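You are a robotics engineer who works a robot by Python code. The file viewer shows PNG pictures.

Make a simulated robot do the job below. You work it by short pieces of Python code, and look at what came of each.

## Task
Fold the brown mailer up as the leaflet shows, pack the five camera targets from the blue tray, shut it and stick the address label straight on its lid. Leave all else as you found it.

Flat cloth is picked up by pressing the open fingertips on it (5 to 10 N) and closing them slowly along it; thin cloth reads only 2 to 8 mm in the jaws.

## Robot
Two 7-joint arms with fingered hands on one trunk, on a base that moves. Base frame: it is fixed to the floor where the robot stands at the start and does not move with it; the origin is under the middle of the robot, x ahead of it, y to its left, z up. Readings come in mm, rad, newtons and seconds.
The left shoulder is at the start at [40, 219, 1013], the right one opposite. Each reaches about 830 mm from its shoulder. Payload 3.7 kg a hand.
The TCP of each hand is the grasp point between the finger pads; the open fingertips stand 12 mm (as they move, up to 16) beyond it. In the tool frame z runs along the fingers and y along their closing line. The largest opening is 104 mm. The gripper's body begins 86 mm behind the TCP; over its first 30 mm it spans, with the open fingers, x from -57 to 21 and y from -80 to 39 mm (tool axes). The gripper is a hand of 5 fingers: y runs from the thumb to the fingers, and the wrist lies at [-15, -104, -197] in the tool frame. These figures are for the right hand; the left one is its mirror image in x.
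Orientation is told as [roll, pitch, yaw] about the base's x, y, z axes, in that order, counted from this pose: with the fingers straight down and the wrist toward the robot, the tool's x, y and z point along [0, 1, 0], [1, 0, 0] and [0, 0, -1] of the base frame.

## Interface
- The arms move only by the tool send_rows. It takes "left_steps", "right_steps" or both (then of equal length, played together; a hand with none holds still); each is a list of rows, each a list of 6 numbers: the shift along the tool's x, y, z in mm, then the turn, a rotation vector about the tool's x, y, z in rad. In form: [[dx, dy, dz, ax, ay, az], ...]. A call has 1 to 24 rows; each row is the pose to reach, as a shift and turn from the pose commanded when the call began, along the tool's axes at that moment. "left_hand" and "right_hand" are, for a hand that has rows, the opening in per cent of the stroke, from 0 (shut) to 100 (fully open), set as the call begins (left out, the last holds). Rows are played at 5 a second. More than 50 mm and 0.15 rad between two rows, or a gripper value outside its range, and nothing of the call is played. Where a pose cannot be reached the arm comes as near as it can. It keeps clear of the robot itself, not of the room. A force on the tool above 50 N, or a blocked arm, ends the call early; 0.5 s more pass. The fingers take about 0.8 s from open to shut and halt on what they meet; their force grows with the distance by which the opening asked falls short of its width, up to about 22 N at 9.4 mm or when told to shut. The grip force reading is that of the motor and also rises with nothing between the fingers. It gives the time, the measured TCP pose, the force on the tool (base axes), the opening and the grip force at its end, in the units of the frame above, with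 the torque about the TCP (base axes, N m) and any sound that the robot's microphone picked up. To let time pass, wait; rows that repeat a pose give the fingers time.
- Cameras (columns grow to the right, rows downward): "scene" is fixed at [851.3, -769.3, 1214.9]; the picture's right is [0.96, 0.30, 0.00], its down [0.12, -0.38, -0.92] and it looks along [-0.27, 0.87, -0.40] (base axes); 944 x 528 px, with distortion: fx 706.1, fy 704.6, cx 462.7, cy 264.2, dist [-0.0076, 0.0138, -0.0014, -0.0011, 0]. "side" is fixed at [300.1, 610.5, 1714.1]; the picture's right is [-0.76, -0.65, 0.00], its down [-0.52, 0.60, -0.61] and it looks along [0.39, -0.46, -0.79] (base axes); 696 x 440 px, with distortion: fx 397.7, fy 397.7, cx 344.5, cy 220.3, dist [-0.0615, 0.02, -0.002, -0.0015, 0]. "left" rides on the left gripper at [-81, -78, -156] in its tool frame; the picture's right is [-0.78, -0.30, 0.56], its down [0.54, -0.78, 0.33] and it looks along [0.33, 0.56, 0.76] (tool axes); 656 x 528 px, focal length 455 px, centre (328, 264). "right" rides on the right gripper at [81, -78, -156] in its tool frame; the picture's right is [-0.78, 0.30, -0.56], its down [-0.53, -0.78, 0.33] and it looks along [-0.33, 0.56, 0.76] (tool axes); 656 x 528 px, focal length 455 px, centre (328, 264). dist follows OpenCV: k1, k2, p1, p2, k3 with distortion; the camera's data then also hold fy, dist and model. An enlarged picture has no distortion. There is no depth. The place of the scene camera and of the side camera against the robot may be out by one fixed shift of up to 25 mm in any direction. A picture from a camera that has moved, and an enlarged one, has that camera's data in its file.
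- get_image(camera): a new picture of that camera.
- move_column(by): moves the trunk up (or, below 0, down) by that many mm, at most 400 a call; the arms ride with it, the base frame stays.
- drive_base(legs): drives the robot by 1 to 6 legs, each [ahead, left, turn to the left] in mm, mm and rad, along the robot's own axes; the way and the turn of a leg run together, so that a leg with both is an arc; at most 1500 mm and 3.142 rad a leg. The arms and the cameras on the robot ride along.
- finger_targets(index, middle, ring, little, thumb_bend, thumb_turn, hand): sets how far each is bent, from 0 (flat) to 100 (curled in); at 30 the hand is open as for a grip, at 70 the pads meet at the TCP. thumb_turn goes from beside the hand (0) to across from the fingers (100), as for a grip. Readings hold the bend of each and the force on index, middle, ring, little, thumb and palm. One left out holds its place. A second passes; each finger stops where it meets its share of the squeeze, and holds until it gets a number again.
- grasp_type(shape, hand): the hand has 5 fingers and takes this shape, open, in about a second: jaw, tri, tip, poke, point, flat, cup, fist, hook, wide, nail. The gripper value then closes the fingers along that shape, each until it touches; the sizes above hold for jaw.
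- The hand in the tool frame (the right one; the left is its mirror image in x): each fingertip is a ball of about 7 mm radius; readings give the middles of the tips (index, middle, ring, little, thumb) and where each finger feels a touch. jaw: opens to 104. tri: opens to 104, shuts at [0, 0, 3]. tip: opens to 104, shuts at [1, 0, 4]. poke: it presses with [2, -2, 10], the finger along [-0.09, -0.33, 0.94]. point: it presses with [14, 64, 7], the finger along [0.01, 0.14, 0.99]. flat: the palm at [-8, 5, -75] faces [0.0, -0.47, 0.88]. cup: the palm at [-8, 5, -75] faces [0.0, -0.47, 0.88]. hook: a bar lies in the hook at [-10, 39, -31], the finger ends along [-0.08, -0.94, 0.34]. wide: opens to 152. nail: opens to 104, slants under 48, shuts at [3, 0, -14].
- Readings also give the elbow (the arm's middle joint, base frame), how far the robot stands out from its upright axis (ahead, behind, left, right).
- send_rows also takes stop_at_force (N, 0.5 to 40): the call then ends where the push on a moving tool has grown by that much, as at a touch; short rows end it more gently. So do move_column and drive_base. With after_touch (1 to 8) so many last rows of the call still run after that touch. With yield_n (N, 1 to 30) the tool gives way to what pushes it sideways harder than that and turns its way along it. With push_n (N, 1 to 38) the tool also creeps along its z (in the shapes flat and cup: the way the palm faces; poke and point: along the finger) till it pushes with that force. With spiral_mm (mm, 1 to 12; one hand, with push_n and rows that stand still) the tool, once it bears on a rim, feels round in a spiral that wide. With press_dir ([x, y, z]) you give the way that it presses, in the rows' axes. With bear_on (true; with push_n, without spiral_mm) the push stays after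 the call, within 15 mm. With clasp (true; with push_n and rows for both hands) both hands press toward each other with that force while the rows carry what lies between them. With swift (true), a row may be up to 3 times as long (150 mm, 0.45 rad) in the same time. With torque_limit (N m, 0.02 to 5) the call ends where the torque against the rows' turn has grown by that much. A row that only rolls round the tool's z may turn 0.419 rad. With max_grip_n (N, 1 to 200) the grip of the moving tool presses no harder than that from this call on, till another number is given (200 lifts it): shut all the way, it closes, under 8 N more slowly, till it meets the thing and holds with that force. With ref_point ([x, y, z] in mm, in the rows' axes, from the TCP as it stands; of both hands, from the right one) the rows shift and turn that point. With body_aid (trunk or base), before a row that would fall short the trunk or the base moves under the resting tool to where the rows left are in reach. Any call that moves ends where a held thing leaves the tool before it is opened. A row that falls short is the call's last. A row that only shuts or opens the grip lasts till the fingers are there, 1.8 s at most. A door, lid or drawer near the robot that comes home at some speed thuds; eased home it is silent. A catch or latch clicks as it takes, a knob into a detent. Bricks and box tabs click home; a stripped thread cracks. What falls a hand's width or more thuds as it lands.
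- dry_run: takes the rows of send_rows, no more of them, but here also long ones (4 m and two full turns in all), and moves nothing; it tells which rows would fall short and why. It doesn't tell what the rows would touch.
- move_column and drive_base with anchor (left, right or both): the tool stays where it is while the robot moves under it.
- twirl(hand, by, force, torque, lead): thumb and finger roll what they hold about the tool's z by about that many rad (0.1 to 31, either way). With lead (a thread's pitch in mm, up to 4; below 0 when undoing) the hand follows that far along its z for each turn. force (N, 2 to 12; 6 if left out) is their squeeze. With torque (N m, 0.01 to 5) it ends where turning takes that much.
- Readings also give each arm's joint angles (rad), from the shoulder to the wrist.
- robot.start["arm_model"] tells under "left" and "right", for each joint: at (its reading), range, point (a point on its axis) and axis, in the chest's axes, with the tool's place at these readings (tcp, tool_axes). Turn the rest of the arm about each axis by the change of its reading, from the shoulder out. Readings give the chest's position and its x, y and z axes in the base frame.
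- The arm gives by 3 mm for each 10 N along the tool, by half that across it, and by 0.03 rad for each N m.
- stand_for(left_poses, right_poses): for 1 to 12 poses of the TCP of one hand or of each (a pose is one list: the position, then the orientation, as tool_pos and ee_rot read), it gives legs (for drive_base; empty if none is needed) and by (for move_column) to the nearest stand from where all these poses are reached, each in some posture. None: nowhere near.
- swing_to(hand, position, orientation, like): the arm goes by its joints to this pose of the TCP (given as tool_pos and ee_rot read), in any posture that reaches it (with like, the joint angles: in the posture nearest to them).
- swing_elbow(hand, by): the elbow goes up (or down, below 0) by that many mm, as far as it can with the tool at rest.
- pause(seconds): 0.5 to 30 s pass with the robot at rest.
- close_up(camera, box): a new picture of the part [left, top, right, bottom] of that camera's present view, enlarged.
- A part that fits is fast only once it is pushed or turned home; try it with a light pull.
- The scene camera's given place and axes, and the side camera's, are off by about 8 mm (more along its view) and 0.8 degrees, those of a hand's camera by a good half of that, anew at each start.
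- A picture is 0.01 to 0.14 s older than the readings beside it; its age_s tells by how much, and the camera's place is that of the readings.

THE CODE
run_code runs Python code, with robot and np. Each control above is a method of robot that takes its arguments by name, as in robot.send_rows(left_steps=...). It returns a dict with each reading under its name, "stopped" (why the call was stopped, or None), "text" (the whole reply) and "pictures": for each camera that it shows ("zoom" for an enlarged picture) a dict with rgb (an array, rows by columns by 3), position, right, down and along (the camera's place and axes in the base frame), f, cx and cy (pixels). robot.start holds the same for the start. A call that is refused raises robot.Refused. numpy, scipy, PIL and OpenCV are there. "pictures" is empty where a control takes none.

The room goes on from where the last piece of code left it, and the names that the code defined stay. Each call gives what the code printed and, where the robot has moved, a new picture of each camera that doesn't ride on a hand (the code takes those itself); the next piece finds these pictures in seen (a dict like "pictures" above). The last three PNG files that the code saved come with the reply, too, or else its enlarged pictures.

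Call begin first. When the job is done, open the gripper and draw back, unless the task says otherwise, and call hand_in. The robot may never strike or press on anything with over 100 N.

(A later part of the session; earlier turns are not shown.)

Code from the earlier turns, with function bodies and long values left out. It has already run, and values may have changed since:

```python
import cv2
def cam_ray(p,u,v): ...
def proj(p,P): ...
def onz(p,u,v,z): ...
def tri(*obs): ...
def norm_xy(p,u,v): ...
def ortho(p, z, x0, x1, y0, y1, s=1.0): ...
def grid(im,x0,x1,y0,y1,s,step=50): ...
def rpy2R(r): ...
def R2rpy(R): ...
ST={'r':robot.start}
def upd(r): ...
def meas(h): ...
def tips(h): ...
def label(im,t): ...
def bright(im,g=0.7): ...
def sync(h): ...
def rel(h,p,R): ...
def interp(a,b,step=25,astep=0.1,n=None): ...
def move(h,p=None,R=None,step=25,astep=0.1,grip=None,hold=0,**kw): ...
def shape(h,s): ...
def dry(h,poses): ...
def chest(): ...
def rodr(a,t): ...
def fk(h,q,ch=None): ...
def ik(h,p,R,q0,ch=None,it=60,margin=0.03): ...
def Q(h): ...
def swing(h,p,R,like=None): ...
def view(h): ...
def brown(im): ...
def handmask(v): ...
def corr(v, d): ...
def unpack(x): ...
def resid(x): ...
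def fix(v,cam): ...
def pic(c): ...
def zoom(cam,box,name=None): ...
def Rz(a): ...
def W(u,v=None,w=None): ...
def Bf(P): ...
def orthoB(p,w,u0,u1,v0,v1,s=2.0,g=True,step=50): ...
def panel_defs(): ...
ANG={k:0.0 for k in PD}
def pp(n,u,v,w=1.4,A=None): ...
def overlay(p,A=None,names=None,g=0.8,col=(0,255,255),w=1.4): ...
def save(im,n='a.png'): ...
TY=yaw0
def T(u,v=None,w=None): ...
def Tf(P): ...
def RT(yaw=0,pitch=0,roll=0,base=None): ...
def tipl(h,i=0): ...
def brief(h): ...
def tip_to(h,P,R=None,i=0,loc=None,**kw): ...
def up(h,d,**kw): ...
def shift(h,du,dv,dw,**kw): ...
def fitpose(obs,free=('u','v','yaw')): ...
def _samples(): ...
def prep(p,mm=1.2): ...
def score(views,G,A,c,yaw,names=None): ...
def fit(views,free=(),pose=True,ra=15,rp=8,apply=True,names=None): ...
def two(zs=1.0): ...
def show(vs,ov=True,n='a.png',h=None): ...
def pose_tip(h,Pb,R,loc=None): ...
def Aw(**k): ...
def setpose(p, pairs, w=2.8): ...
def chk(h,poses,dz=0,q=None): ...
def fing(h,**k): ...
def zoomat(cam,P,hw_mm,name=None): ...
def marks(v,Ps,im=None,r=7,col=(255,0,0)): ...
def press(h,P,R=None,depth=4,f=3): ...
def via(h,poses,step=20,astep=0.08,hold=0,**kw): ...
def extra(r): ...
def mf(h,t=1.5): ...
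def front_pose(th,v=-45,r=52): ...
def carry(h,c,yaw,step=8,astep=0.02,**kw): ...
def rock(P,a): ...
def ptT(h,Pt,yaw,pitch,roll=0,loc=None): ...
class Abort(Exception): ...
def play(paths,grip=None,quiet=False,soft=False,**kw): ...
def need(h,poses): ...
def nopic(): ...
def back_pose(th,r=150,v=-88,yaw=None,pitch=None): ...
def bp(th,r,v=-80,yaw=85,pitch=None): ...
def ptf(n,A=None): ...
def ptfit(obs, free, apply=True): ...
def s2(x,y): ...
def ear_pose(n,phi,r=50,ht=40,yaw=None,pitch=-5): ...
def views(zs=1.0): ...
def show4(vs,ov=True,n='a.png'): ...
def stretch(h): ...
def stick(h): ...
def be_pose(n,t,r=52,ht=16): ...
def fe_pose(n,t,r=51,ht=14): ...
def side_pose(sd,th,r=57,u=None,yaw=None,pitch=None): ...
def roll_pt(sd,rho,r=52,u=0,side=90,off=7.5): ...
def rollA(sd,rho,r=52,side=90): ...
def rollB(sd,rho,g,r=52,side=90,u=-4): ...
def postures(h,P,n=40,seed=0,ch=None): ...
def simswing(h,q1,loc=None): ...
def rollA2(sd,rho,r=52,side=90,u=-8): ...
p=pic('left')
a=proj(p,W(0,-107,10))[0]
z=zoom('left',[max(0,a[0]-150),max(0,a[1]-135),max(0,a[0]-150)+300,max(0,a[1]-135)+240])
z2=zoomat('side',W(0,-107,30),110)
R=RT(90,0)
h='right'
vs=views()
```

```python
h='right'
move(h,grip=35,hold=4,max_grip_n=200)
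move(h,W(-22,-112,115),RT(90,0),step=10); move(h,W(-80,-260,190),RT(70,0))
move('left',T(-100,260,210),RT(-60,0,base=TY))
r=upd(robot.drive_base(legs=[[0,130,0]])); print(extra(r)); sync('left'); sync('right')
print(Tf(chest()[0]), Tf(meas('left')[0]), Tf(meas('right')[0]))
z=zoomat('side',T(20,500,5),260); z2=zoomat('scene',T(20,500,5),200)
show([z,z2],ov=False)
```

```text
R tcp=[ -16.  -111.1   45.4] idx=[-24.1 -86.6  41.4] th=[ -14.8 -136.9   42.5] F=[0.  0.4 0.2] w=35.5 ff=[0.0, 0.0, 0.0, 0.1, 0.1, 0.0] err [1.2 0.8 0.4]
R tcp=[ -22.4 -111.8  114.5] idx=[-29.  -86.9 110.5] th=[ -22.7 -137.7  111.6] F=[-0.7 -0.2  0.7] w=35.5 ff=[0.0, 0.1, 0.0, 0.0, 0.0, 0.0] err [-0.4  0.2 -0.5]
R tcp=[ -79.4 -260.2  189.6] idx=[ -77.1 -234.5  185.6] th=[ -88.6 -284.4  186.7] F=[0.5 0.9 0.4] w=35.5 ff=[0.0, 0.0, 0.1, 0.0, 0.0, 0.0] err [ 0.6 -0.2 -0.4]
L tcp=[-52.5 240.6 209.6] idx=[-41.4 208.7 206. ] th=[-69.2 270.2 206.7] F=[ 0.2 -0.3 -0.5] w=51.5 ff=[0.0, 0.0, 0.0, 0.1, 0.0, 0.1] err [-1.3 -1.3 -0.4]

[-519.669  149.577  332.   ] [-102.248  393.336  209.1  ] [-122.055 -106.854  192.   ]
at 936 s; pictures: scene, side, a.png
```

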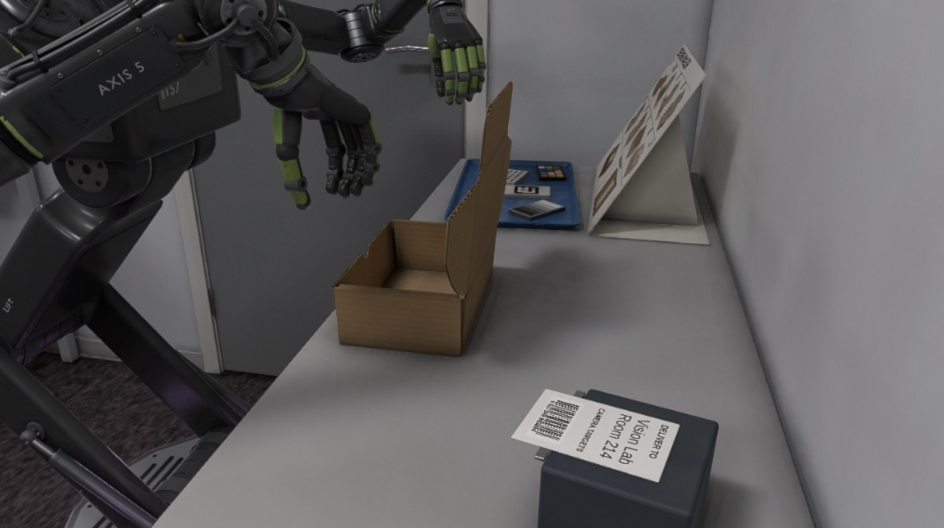

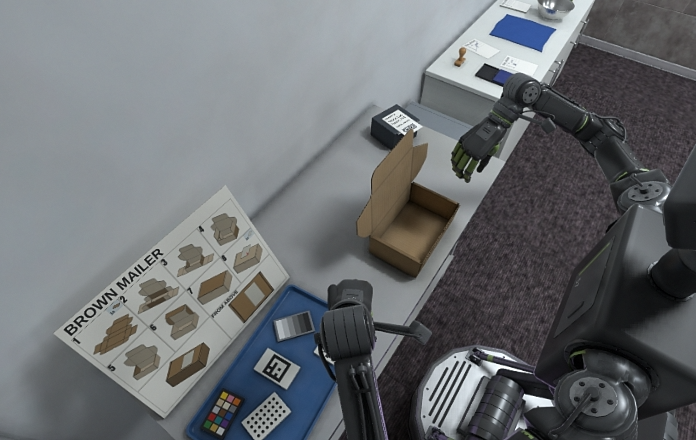

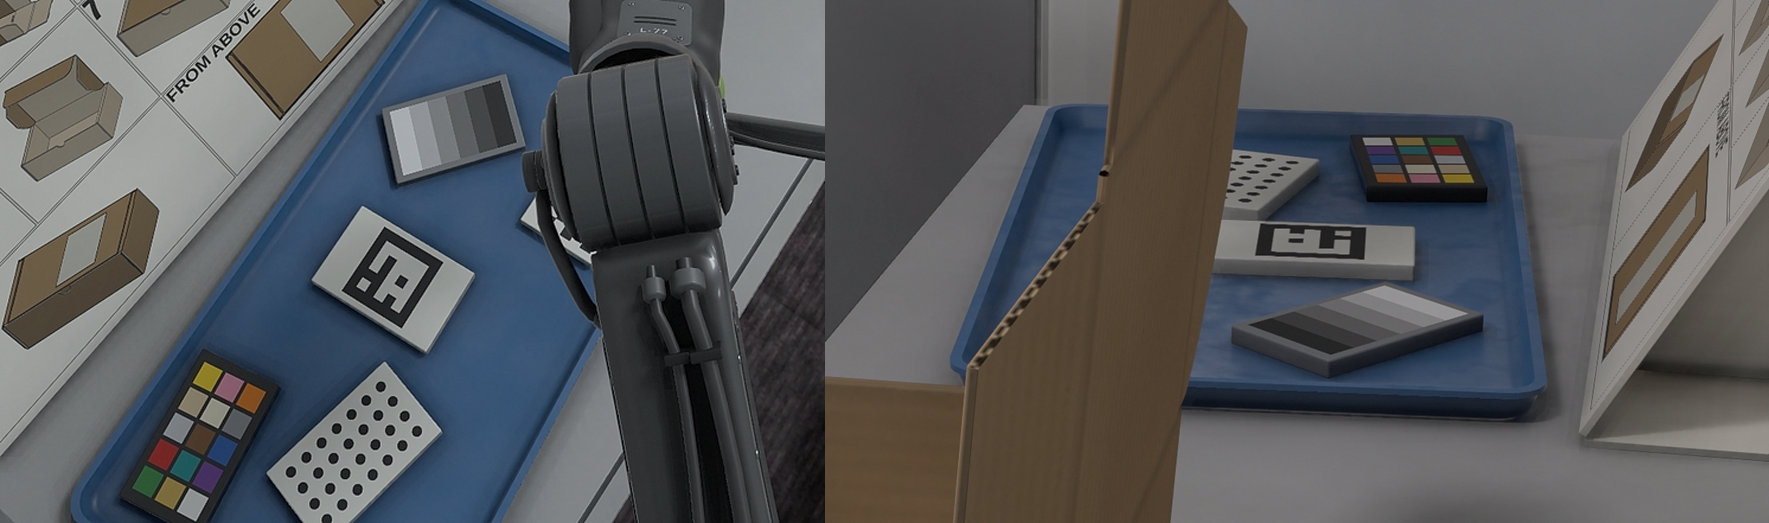

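```python
h='left'
move(h,T(-200,330,215),RT(10,0,base=TY),grip=100,hold=2)
pL1=pic('left')
zS=zoomat('side',T(20,500,5),270); zC=zoomat('scene',T(40,500,5),150)
def orthoT(p,w,u0,u1,v0,v1,s=2.0,g=True,step=50):
    xs=np.arange(u1,u0,-1/s); ys=np.arange(v1,v0,-1/s)
    X,Y=np.meshgrid(xs,ys,indexing='ij')
    P=np.array([610.8,-35.5,800])+np.c_[X.ravel(),Y.ravel(),np.full(X.size,w)]@Rz(TY).T
    uv=proj(p,P).astype(np.float32).reshape(X.shape+(2,))
    im=cv2.remap(p['rgb'],uv[...,0],uv[...,1],cv2.INTER_CUBIC)
    return grid(im,u0,u1,v0,v1,s,step) if g else im
save(np.hstack([bright(pL1['rgb'],.8),cv2.resize(bright(zS['rgb'],.8),(835,528))]),'b.png')
save(np.hstack([orthoT(zS,14,-130,160,310,740),orthoT(pL1,14,-130,160,310,740)]),'a.png')
```

```text
>> left hand out of reach, approached as far as the arm can: row 10 (row 10: joint 4 at its end (1 is at the shoulder); short by 10.0 mm and 0.087 rad)
L tcp=[-117.2  331.7  214.2] idx=[-61.8 313.2 210.9] th=[-175.   344.3  212.1] F=[0.3 0.5 0.4] w=103.9 ff=[0.1, 0.0, 0.1, 0.0, 0.1, 0.0]
Traceback (most recent call last):
  File "code122", line 2, in <module>
    move(h,T(-200,330,215),RT(10,0,base=TY),grip=100,hold=2)
    ~~~~^^^^^^^^^^^^^^^^^^^^^^^^^^^^^^^^^^^^^^^^^^^^^^^^^^^^
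  File "code7", line 47, in move
    return play({h:path},grip=None if grip is None else {h:grip},**kw)
  File "code48", line 22, in play
    raise Abort('fell short')
Abort: fell short
at 938 s; pictures: scene, side
```

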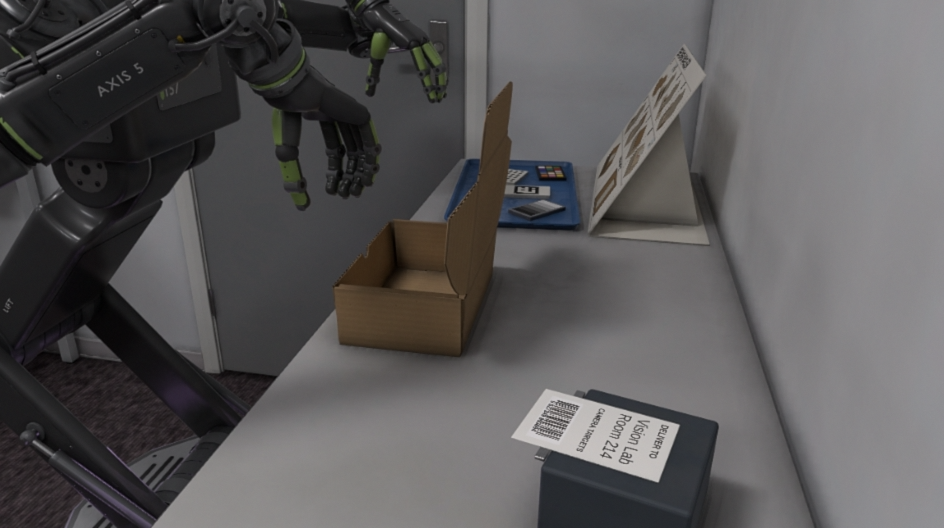

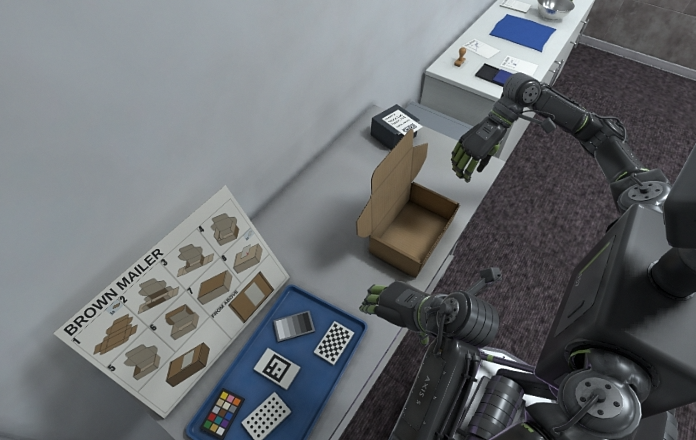

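```python
pL1=pic('left')
zS=zoomat('side',T(20,500,5),270); zC=zoomat('scene',T(40,500,5),150)
def orthoT(p,w,u0,u1,v0,v1,s=2.0,g=True,step=50):
    xs=np.arange(u1,u0,-1/s); ys=np.arange(v1,v0,-1/s)
    X,Y=np.meshgrid(xs,ys,indexing='ij')
    P=np.array([610.8,-35.5,800])+np.c_[X.ravel(),Y.ravel(),np.full(X.size,w)]@Rz(TY).T
    uv=proj(p,P).astype(np.float32).reshape(X.shape+(2,))
    im=cv2.remap(p['rgb'],uv[...,0],uv[...,1],cv2.INTER_CUBIC)
    return grid(im,u0,u1,v0,v1,s,step) if g else im
zS=zoomat('side',T(20,520,5),330)
save(np.hstack([bright(pL1['rgb'],.8),cv2.resize(bright(zS['rgb'],.8),(835,528))]),'b.png')
save(np.hstack([orthoT(zS,14,-130,160,310,740),orthoT(pL1,14,-130,160,310,740)]),'a.png')
```

```text
at 938 s; pictures: b.png, a.png
```

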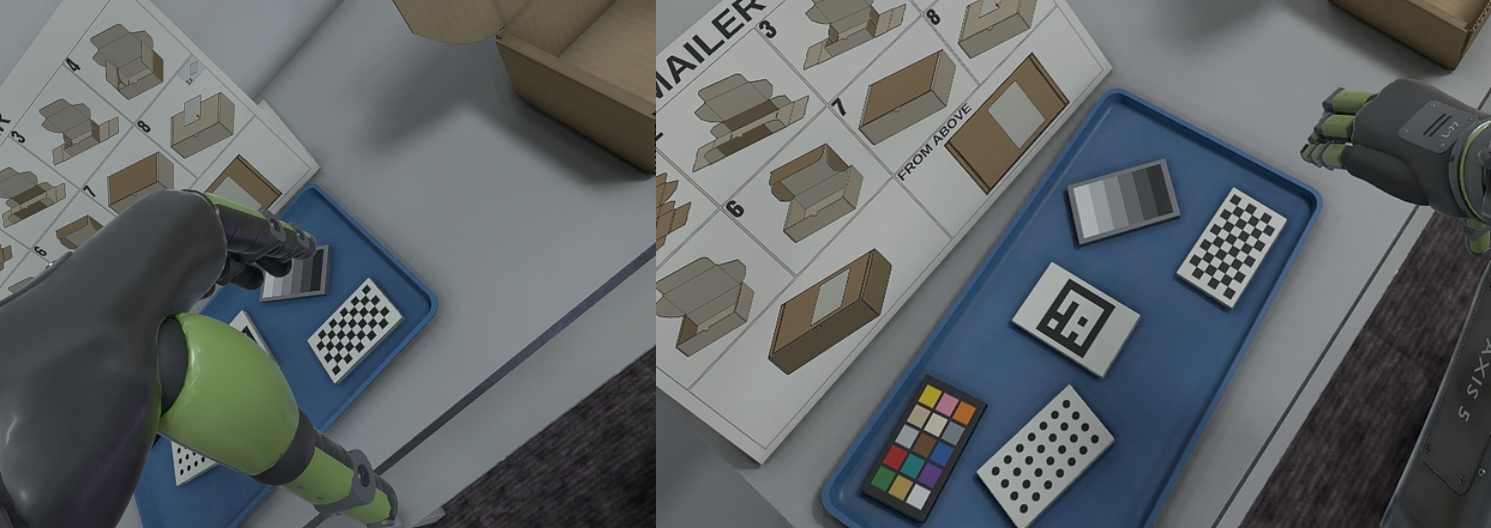

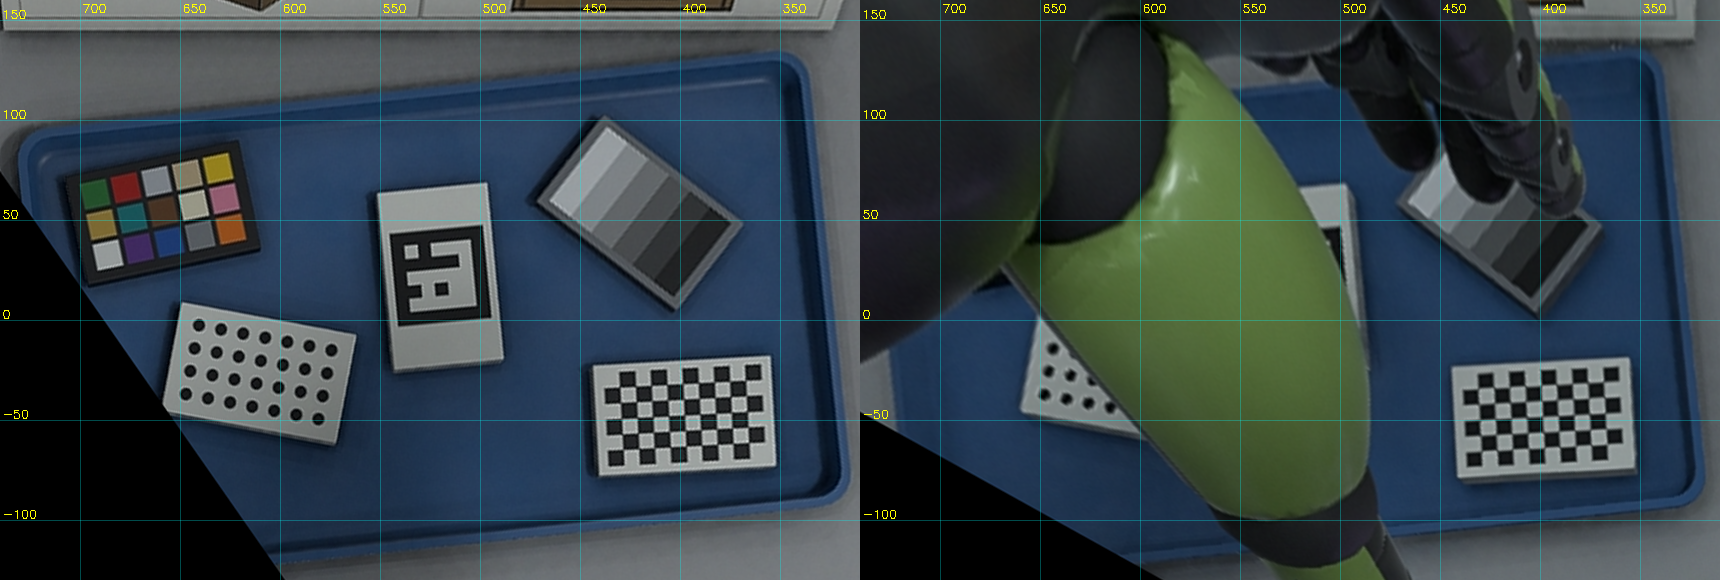

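```python
zC=zoomat('scene',T(55,520,5),100)
zA=zoomat('side',T(50,640,5),130); zB=zoomat('side',T(-45,400,5),130)
save(np.hstack([bright(zC['rgb'],.7),orthoT(zC,14,-30,110,360,720,s=2)[:528] if False else np.zeros((528,1,3),np.uint8)]),'c.png')
save(np.hstack([orthoT(zA,12,0,120,590,740,s=5,step=10),orthoT(zB,12,-120,0,310,460,s=5,step=10)]),'b.png')
save(np.vstack([orthoT(zC,14,-30,110,360,720,s=3),orthoT(zS,14,-30,110,360,720,s=3)]),'a.png')
```

```text
Traceback (most recent call last):
  File "code124", line 3, in <module>
    save(np.hstack([bright(zC['rgb'],.7),orthoT(zC,14,-30,110,360,720,s=2)[:528] if False else np.zeros((528,1,3),np.uint8)]),'c.png')
         ~~~~~~~~~^^^^^^^^^^^^^^^^^^^^^^^^^^^^^^^^^^^^^^^^^^^^^^^^^^^^^^^^^^^^^^^^^^^^^^^^^^^^^^^^^^^^^^^^^^^^^^^^^^^^^^^^^^^
ValueError: all the input array dimensions except for the concatenation axis must match exactly, but along dimension 0, the array at index 0 has size 523 and the array at index 1 has size 528
at 938 s; pictures: 848_zoom.png, 849_zoom.png, 850_zoom.png
```

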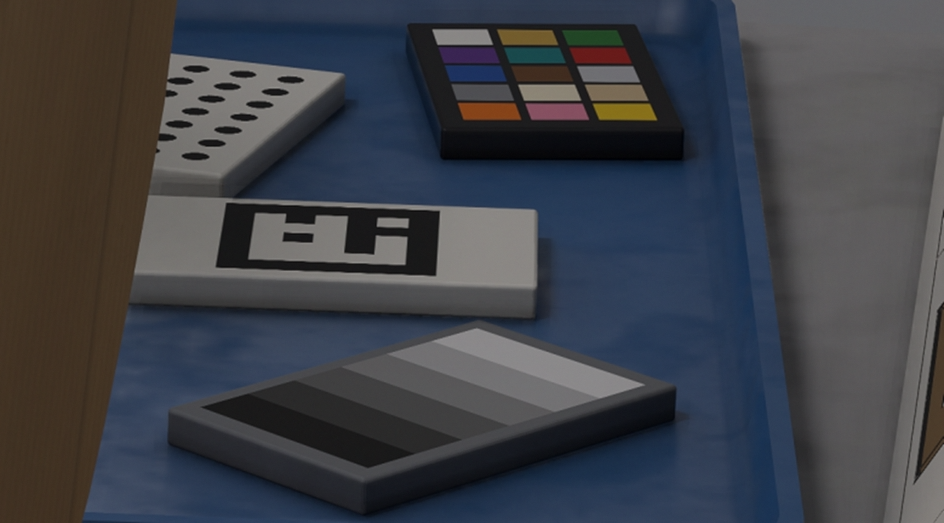

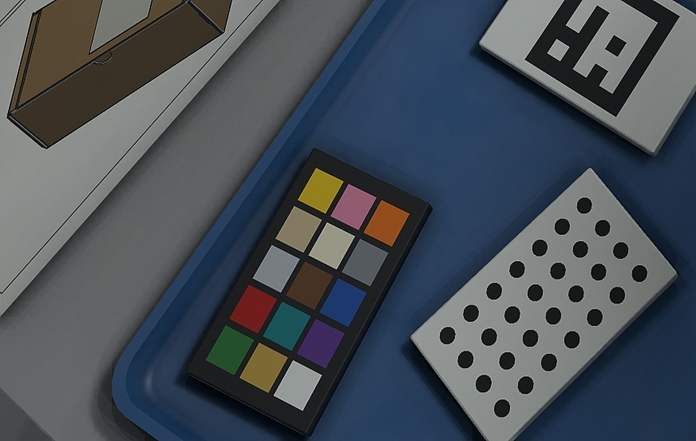

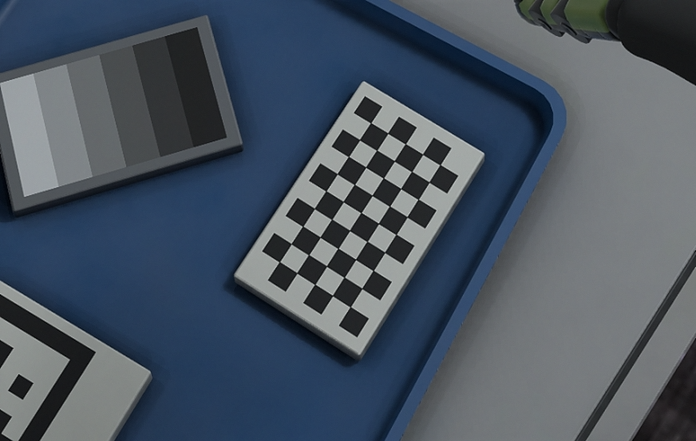

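```python
for a,b in (((456,122),(408,225)),((598,121),(317,168))): pass
# yellow patch outer corner and orange patch outer corner, grey plate corners
print(Tf(tri([(zC,(657,121)),(zA,(317,168))])[0]) if False else '')
def ray(p,x,y):
    a=onz(p,x,y,800.); d=a-p['position']; return p['position'],d/np.linalg.norm(d)
def tri2(obs):
    A=np.zeros((3,3));b=np.zeros(3);L=[ray(p,*xy) for p,xy in obs]
    for o,d in L: M=np.eye(3)-np.outer(d,d); A+=M; b+=M@o
    X=np.linalg.solve(A,b); return X,[round(float(np.linalg.norm(np.cross(X-o,d))),1) for o,d in L]
for o in ([(zC,(657,121)),(zA,(317,168))],[(zC,(461,120)),(zA,(409,214))],[(zC,(368,467)),(zB,(197,27))],[(zC,(201,408)),(zB,(226,136))]):
    X,e=tri2(o); print(Tf(X).round(1),e)
for (x,y0,y1) in ((683,128,159),(535,288,318),(366,482,514)):
    X=onz(zC,x,y0,811.); d=np.linalg.norm(X-zC['position']); print('thick',(y1-y0)*d/zC['f']/np.cos(np.arcsin((zC['position'][2]-811)/d)))
save(np.hstack([orthoT(zA,11,0,120,590,740,s=5,step=10),orthoT(zB,11,-120,0,310,460,s=5,step=10)]),'b.png')
```

```text
[ 85.1 625.7   9.4] [0.4, 0.4]
[ 41.6 616.9   9.5] [0.1, 0.1]
[ 49.8 373.5   9.9] [0.3, 0.3]
[ 13.  402.1   9.7] [0.1, 0.1]
thick 7.48123172203199
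thick 6.699526034136107
thick 6.573636408400602
at 938 s; pictures: b.png
```

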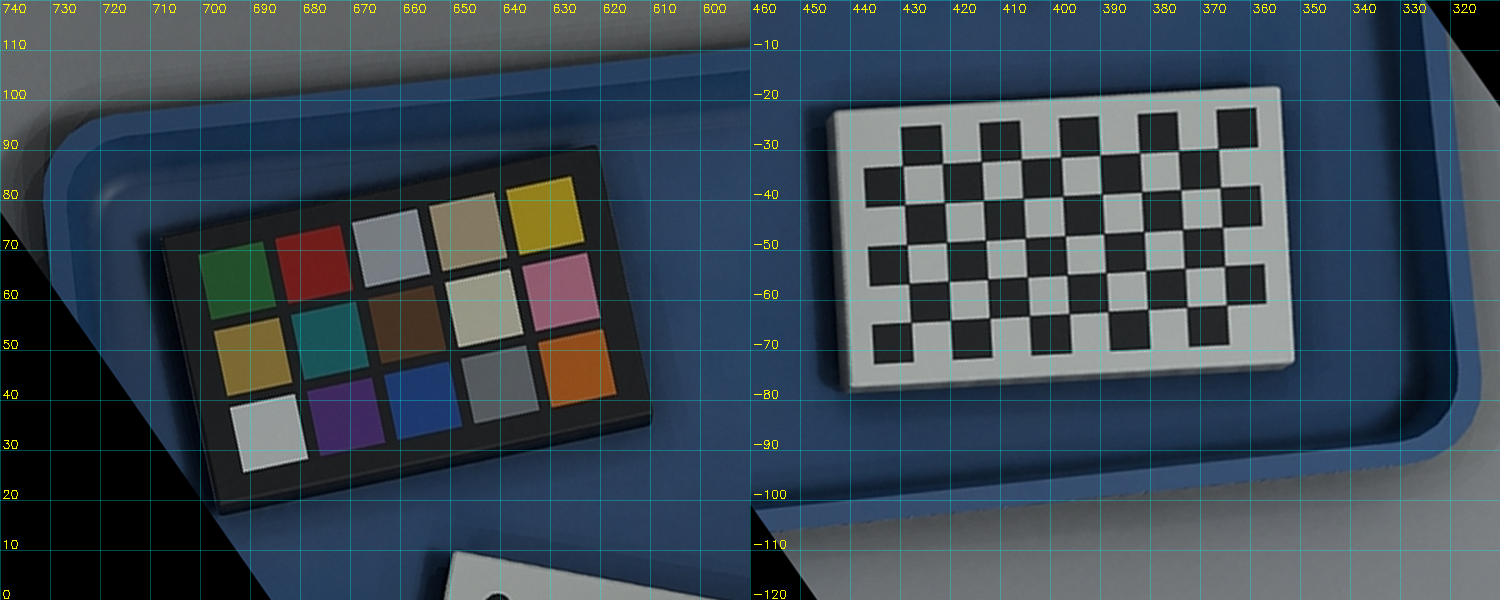

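```python
TG={'aruco':(23.4,519.3,-84.8),'grey':(54.8,418.8,-37.6),'check':(-47.1,396.5,3.2),'dots':(-25.5,610.2,-10.4),'colour':(55,658.7,11.1)}
move('right',T(-140,-160,200),RT(65,0,base=TY))
move('left',T(-70,370,200),RT(-45,0,base=TY))
r=upd(robot.drive_base(legs=[[22,25,0]])); print(extra(r)); sync('left'); sync('right')
h='left'; shape(h,'tri'); move(h,grip=64,hold=3); print(ST['r']['left_fingertips'],ST['r']['left_bend'])
print(Tf(chest()[0]))
for n,(u,v,y) in TG.items():
    print(n); chk(h,[(T(u,v,100),RT(y,0,base=TY)),(T(u,v,13),RT(y,0,base=TY))])
print('box'); chk(h,[(W(-5,42,130),RT(-90)),(W(-5,42,14),RT(-90)),(W(-5,-42,130),RT(-90)),(W(-5,-42,14),RT(-90))])
nopic()
```

```text
R tcp=[ -96.9 -180.   199.2] idx=[ -91.9 -154.7  195.2] th=[-108.5 -203.1  196.3] F=[ 0.5 -0.6 -0.3] w=35.5 ff=[0.0, 0.1, 0.0, 0.1, 0.0, 0.0] err [ 0.2 -2.5 -0.8]
L tcp=[-20.2 349.7 201.2] idx=[ 15.9 303.8 198.1] th=[-61.4 392.1 198.9] F=[ 0.1 -0.  -0.3] w=103.9 ff=[0.0, 0.0, 0.1, 0.0, 0.1, 0.1] err [-0.5 -1.7  1.2]

L tcp=[  1.1 374.1 199.3] idx=[ 22.4 339.7 195.6] th=[-27.7 402.9 196.7] F=[-0.7  0.4 -0.5] w=66.3 ff=[0.0, 0.0, 0.0, 0.0, 0.1, 0.0] err [-0.9 -0.8  0.3]
[[-8.8, 39.4, 3.7], [8.7, 39.7, 4.1], [25.1, -7.7, -54.1], [36.2, -8.1, -62.2], [-0.5, -40.8, 2.6]] [45.0, 45.0, 95.0, 96.0, 44.0, 99.0]
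[-498.142  171.056  332.5  ]
aruco
 q [ 1.09  0.85 -0.77  1.08  1.73 -1.66 -1.33] err 0.0 0.0 elbow [-260.  621.  245.] wrist [ 29. 625. 297.]
 q [ 0.96  0.8  -0.79  0.99  1.7  -1.53 -1.47] err 0.1 0.0 elbow [-264.  611.  213.] wrist [ 29. 625. 210.]
grey
 q [ 0.98  0.86 -0.82  1.59  1.27 -1.21 -0.13] err 0.0 0.0 elbow [-272.  623.  224.] wrist [-19. 494. 297.]
 q [ 0.84  0.83 -0.85  1.52  1.21 -1.03 -0.2 ] err 0.0 0.0 elbow [-285.  616.  192.] wrist [-19. 494. 210.]
check
 q [ 0.89  0.97 -0.9   2.21  0.74 -1.54  1.05] err 0.0 0.0 elbow [-305.  645.  222.] wrist [-152.  406.  297.]
 q [ 0.72  0.96 -0.99  2.13  0.53 -1.35  1.1 ] err 0.0 0.0 elbow [-325.  642.  193.] wrist [-152.  406.  210.]
dots
 q [ 0.67  1.42 -0.69  1.75  1.39 -0.94  0.11] err 0.1 0.0 elbow [-413.  704.  296.] wrist [-126.  644.  297.]
 q [ 0.55  1.36 -0.78  1.68  1.29 -0.73  0.12] err 0.0 0.0 elbow [-407.  699.  271.] wrist [-126.  644.  210.]
colour
 q [ 0.9   1.14 -0.73  1.42  1.06 -1.13  0.37] err 0.1 0.0 elbow [-340.  675.  255.] wrist [-50. 653. 297.]
 q [ 0.75  1.09 -0.77  1.35  1.   -0.92  0.39] err 0.0 0.0 elbow [-343.  667.  228.] wrist [-50. 653. 210.]
box
 q [ 1.2   0.12 -1.08  1.47  1.36 -1.34 -0.37] err 0.1 0.0 elbow [-162.  412.  227.] wrist [-38. 166. 327.]
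 q [ 1.01  0.13 -1.17  1.39  1.26 -1.17 -0.51] err 0.1 0.0 elbow [-187.  415.  172.] wrist [-37. 166. 211.]
 q [ 1.25 -0.13 -1.11  1.2   1.31 -1.29 -0.38] err 0.0 0.0 elbow [-161.  333.  243.] wrist [-36.  82. 327.]
 q [ 1.06 -0.12 -1.2   1.11  1.23 -1.12 -0.51] err 0.1 0.0 elbow [-184.  334.  188.] wrist [-36.  82. 211.]
at 945 s; pictures: scene, side, n.png
```

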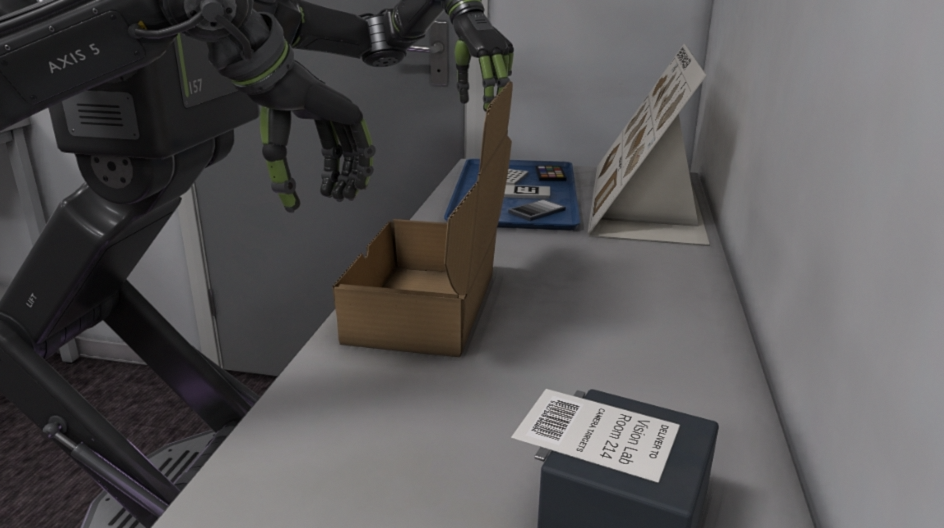

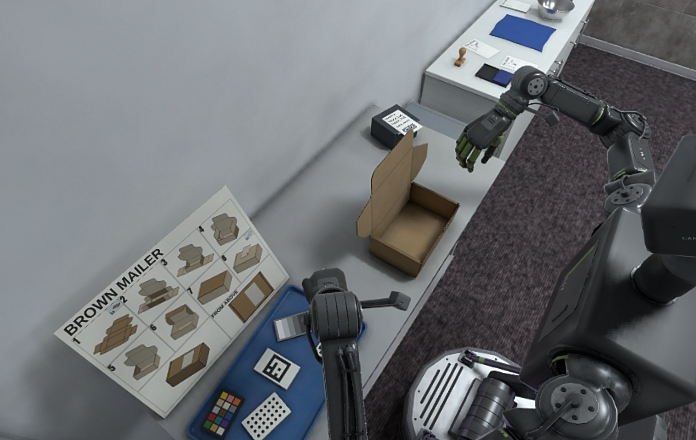

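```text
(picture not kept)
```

```python
h='left'
def plate_pts(u,v,y,w=9.7):
    c=T(u,v,w); R=Rz(TY+np.radians(y)); return np.array([c+R@[a*27.5,b*44.5,0] for a,b in ((1,1),(1,-1),(-1,-1),(-1,1))])
def ovp(p,names,g=.8):
    im=np.ascontiguousarray(bright(p['rgb'],g))
    for n in names: cv2.polylines(im,[np.round(proj(p,plate_pts(*TG[n]))*8).astype(np.int32)],True,(0,255,255),1,cv2.LINE_AA,3)
    return im
def gp(n,w,dy=0):
    u,v,y=TG[n]; return (T(u,v,w),RT(y+dy,-0.9,base=TY))
via(h,[gp('grey',120),gp('grey',40)],hold=2)
print(Tf(tips(h)).round(1))
p=pic('left'); z=zoomat('scene',T(50,420,20),90)
save(np.hstack([ovp(p,TG),cv2.resize(ovp(z,['grey']),(944,528))]))
```

```text
L tcp=[106.5 397.9  40.5] idx=[131.9 366.5  37.4] th=[ 74.3 423.   37.2] F=[ 0.1 -0.4 -0.4] w=66.3 ff=[0.1, 0.1, 0.1, 0.0, 0.1, 0.0] err [ 0.7 -0.5  0.5]
[[ 81.3 387.2  37.4]
 [ 92.3 400.8  37.1]
 [ 63.9 443.2  94.6]
 [ 70.2 452.3 102.7]
 [ 23.  442.8  37.2]]
at 948 s; pictures: scene, side, a.png
```

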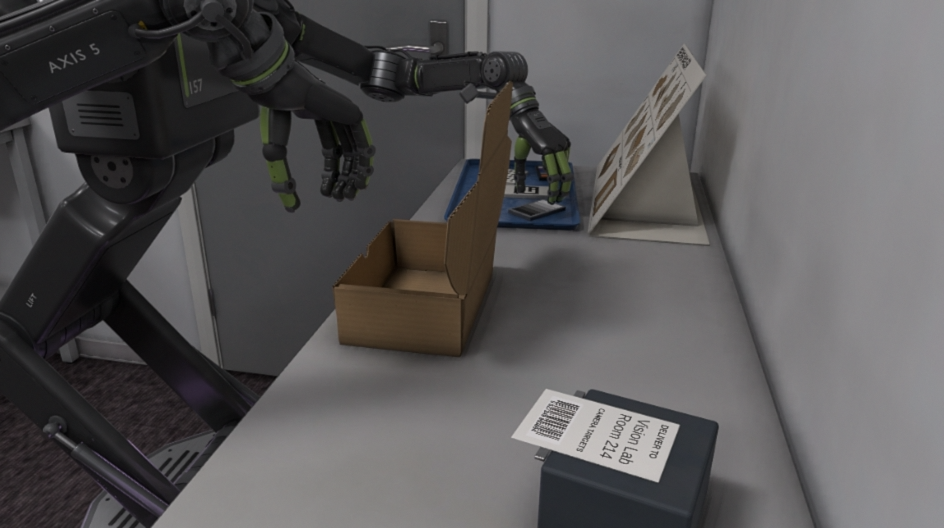

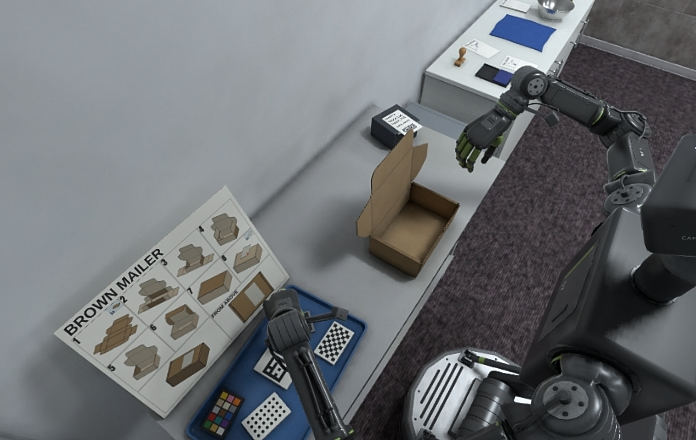

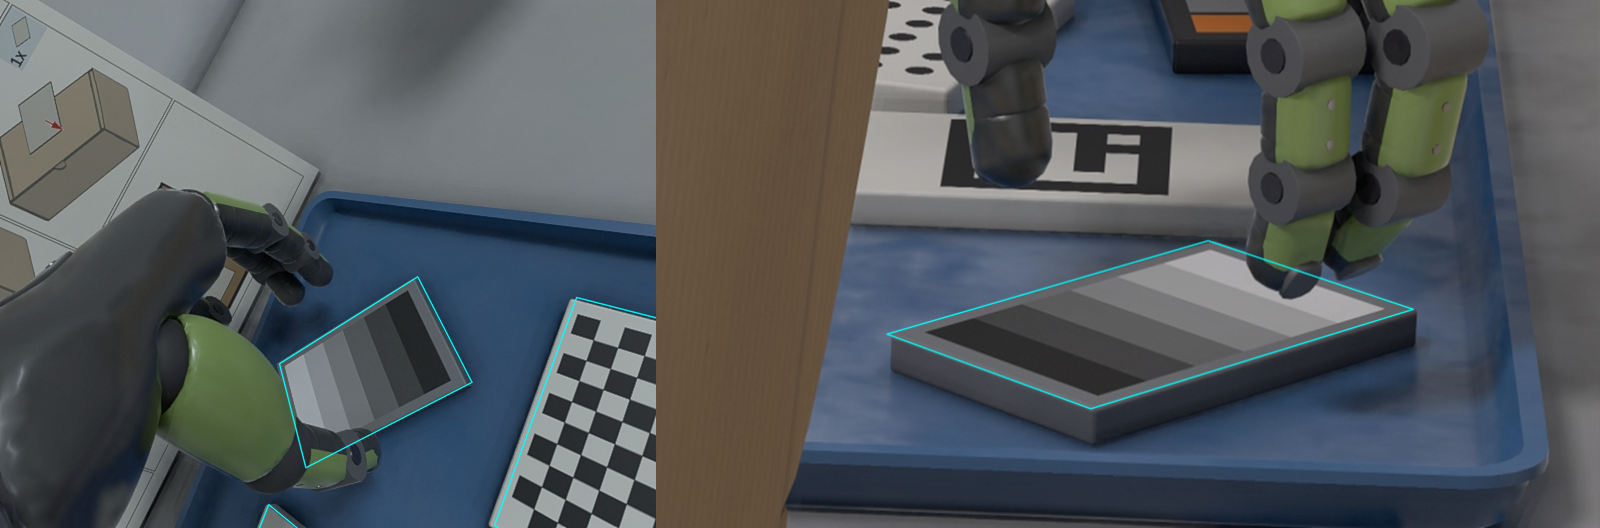

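```python
h='left'
move(h,*gp('grey',19),step=6,stop_at_force=4)
move(h,*gp('grey',9),step=1,stop_at_force=2)
print(Tf(tips(h)).round(1), Tf(meas(h)[0]).round(1))
move(h,grip=30,hold=7,max_grip_n=8,push_n=3)
print(Tf(tips(h)).round(1), ST['r']['left_touch'])
p=pic('left'); z=zoomat('scene',T(50,420,20),90)
save(np.hstack([ovp(p,TG),cv2.resize(ovp(z,['grey']),(944,528))]))
```

```text
L tcp=[107.3 399.1  20.4] idx=[132.7 367.6  17.3] th=[ 75.2 424.1  17.1] F=[0.4 0.8 0. ] w=66.3 ff=[0.1, 0.0, 0.0, 0.0, 0.0, 0.0] err [1.5 0.6 1.4]
STOPPED stopped in row 8 (left hand): the force on the tool changed by as much
L tcp=[106.1 398.5  14.5] idx=[131.4 367.   11.3] th=[ 73.9 423.5  11.3] F=[ 0.6 -0.9  0.6] w=66.4 ff=[0.1, 0.1, 0.0, 0.1, 0.3, 0.0] err [0. 0. 0.]
[[ 80.9 387.7  11.3]
 [ 91.8 401.4  11. ]
 [ 63.5 443.7  68.6]
 [ 69.9 452.7  76.8]
 [ 22.5 443.4  11.3]] [ 55.  418.8  14.5]
L tcp=[106.  398.4  14.8] idx=[125.2 371.5  11.4] th=[ 79.7 419.8  10.8] F=[-0.5 -0.1  2.7] w=50.2 ff=[3.9, 4.2, 0.1, 0.1, 8.9, 0.1] err [0. 0. 0.]
[[ 74.6 392.1  11.4]
 [ 84.5 406.5  11.4]
 [ 66.1 442.1  80.3]
 [ 71.1 451.7  84.4]
 [ 28.4 439.8  10.8]] [[-8.5, 26.1, 5.3], [9.4, 25.3, 5.5], None, None, [0.4, -30.9, 5.2]]
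at 954 s; pictures: scene, side, a.png
```

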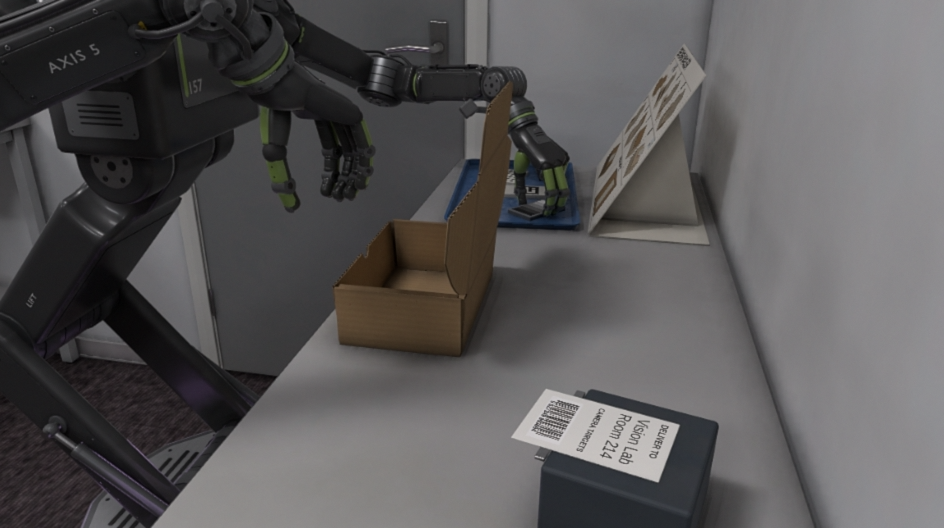

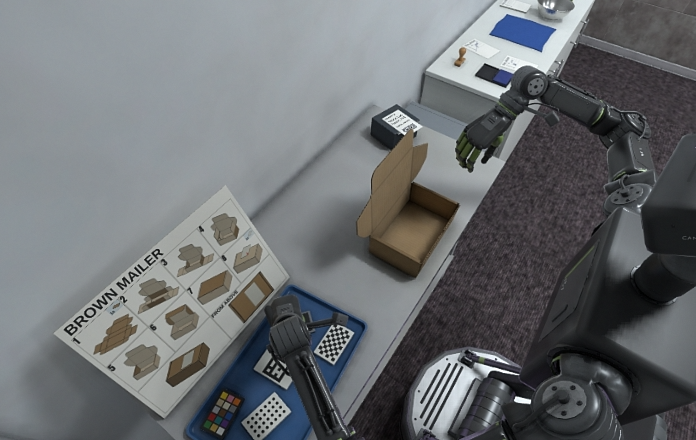

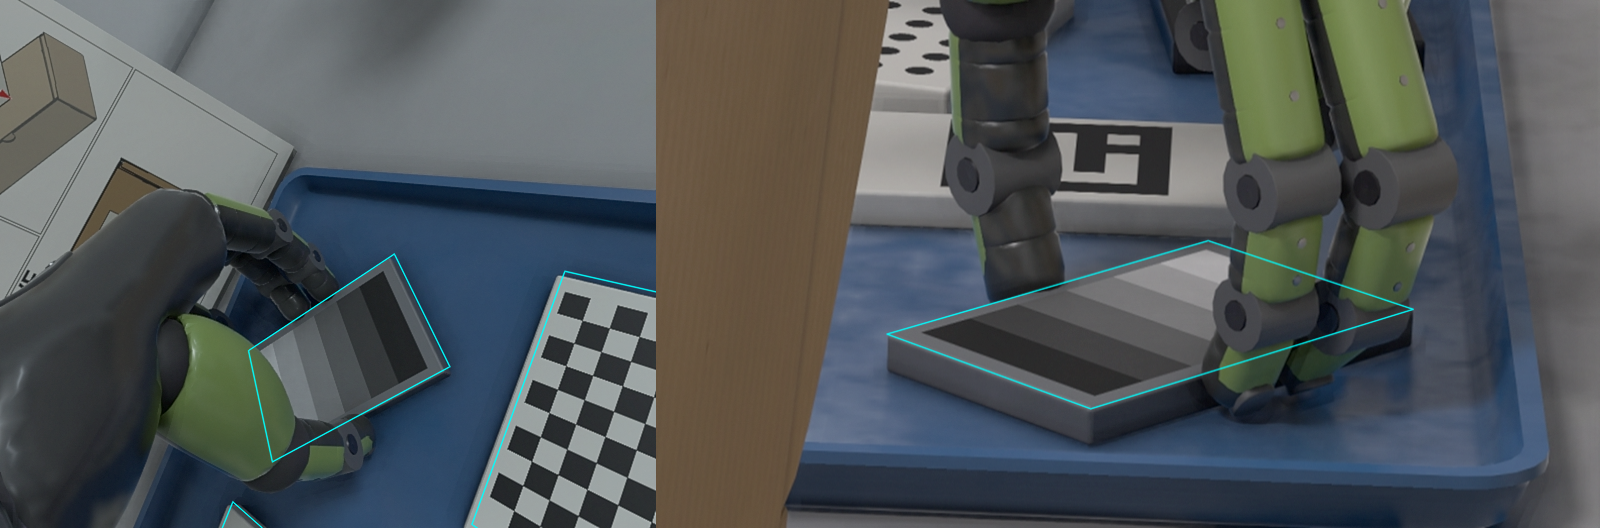

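```python
h='left'
up(h,14,step=2,hold=2); mf(h,1.5)
p=pic('left'); z=zoomat('scene',T(50,420,20),90)
save(np.hstack([ovp(p,[]),cv2.resize(ovp(z,['grey']),(944,528))]))
```

```text
L tcp=[106.4 398.1  26.8] idx=[125.6 371.2  23.4] th=[ 80.1 419.5  22.8] F=[ 0.   0.  -0.5] w=50.2 ff=[3.4, 3.5, 0.0, 0.0, 7.0, 0.0] err [ 0.4 -0.3 -2. ]
left meanF [ 0.02  0.06 -0.4 ] [3.6, 3.6, 0.1, 0.0, 7.2, 0.0] [[-9.0, 26.3, 5.0], [8.7, 26.3, 4.8], None, None, [0.3, -30.2, 4.6]]
at 957 s; pictures: scene, side, a.png
```

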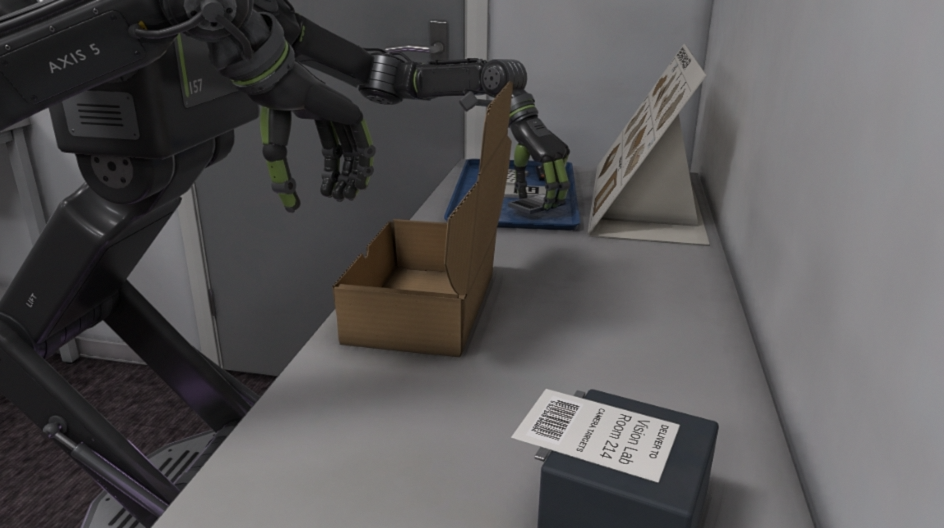

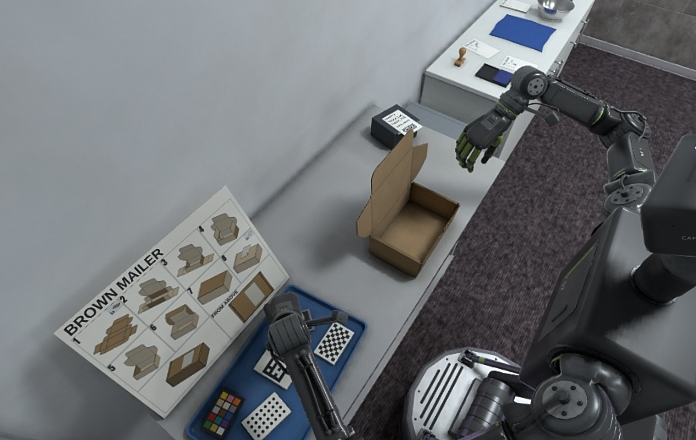

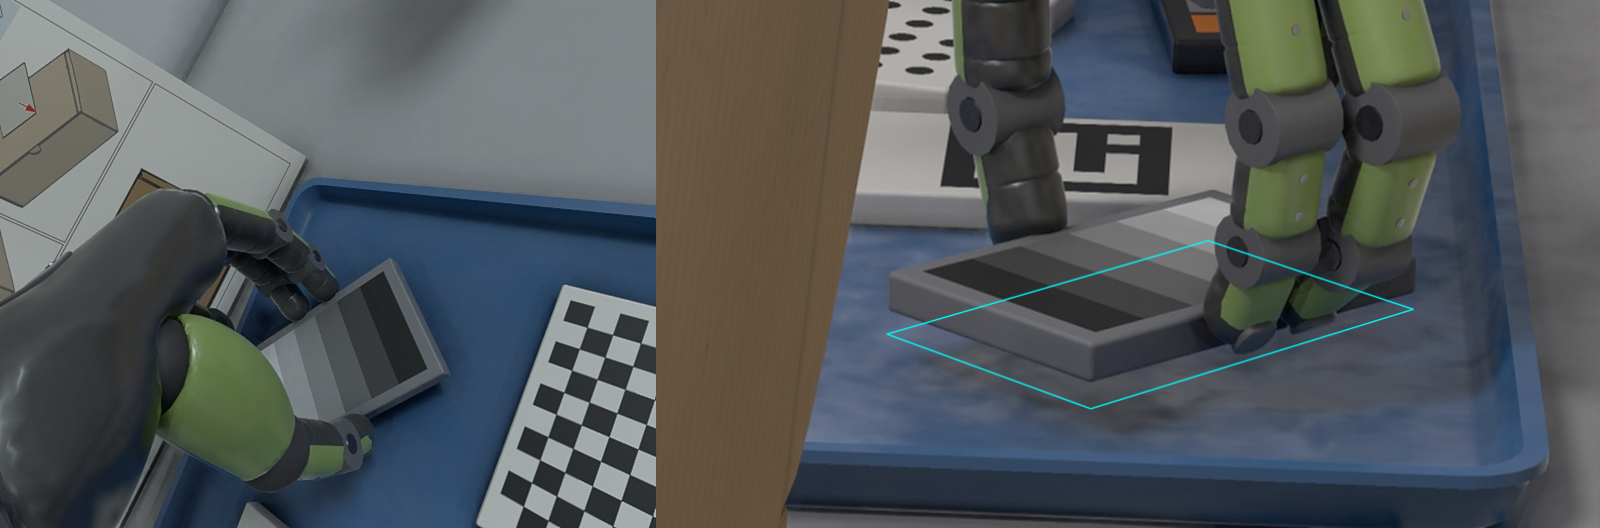

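```python
move('right',T(-170,-230,200),RT(55,0,base=TY))
h='left'
RB=RT(-90,-0.9)
via(h,[gp('grey',48),(W(-8,235,55),RB),(W(-8,205,108),RB),(W(-5,-41,108),RB)],step=18,astep=0.07)
print(ST['r']['left_touch'])
vs=views(); fit(vs[:3],free=('back','lid'),ra=4,rp=4); show4(vs)
```

```text
R tcp=[-129.8 -248.3  202.9] idx=[-120.5 -224.3  198.8] th=[-145.3 -269.1  200.1] F=[-0.7  0.2  0.7] w=35.5 ff=[0.0, 0.0, 0.0, 0.1, 0.1, 0.0] err [-1.7 -1.2  2.9]
STOPPED stopped in row 24 (left hand): the held thing left the tool; the comma
Traceback (most recent call last):
  File "code130", line 4, in <module>
    via(h,[gp('grey',48),(W(-8,235,55),RB),(W(-8,205,108),RB),(W(-5,-41,108),RB)],step=18,astep=0.07)
    ~~~^^^^^^^^^^^^^^^^^^^^^^^^^^^^^^^^^^^^^^^^^^^^^^^^^^^^^^^^^^^^^^^^^^^^^^^^^^^^^^^^^^^^^^^^^^^^^^
  File "code32", line 7, in via
    return play({h:path+[path[-1]]*hold},**kw)
  File "code48", line 25, in play
    if 'stop_at_force' not in kw and not soft: raise Abort('stopped')
                                               ^^^^^^^^^^^^^^^^^^^^^^
Abort: stopped
at 965 s; pictures: scene, side
```

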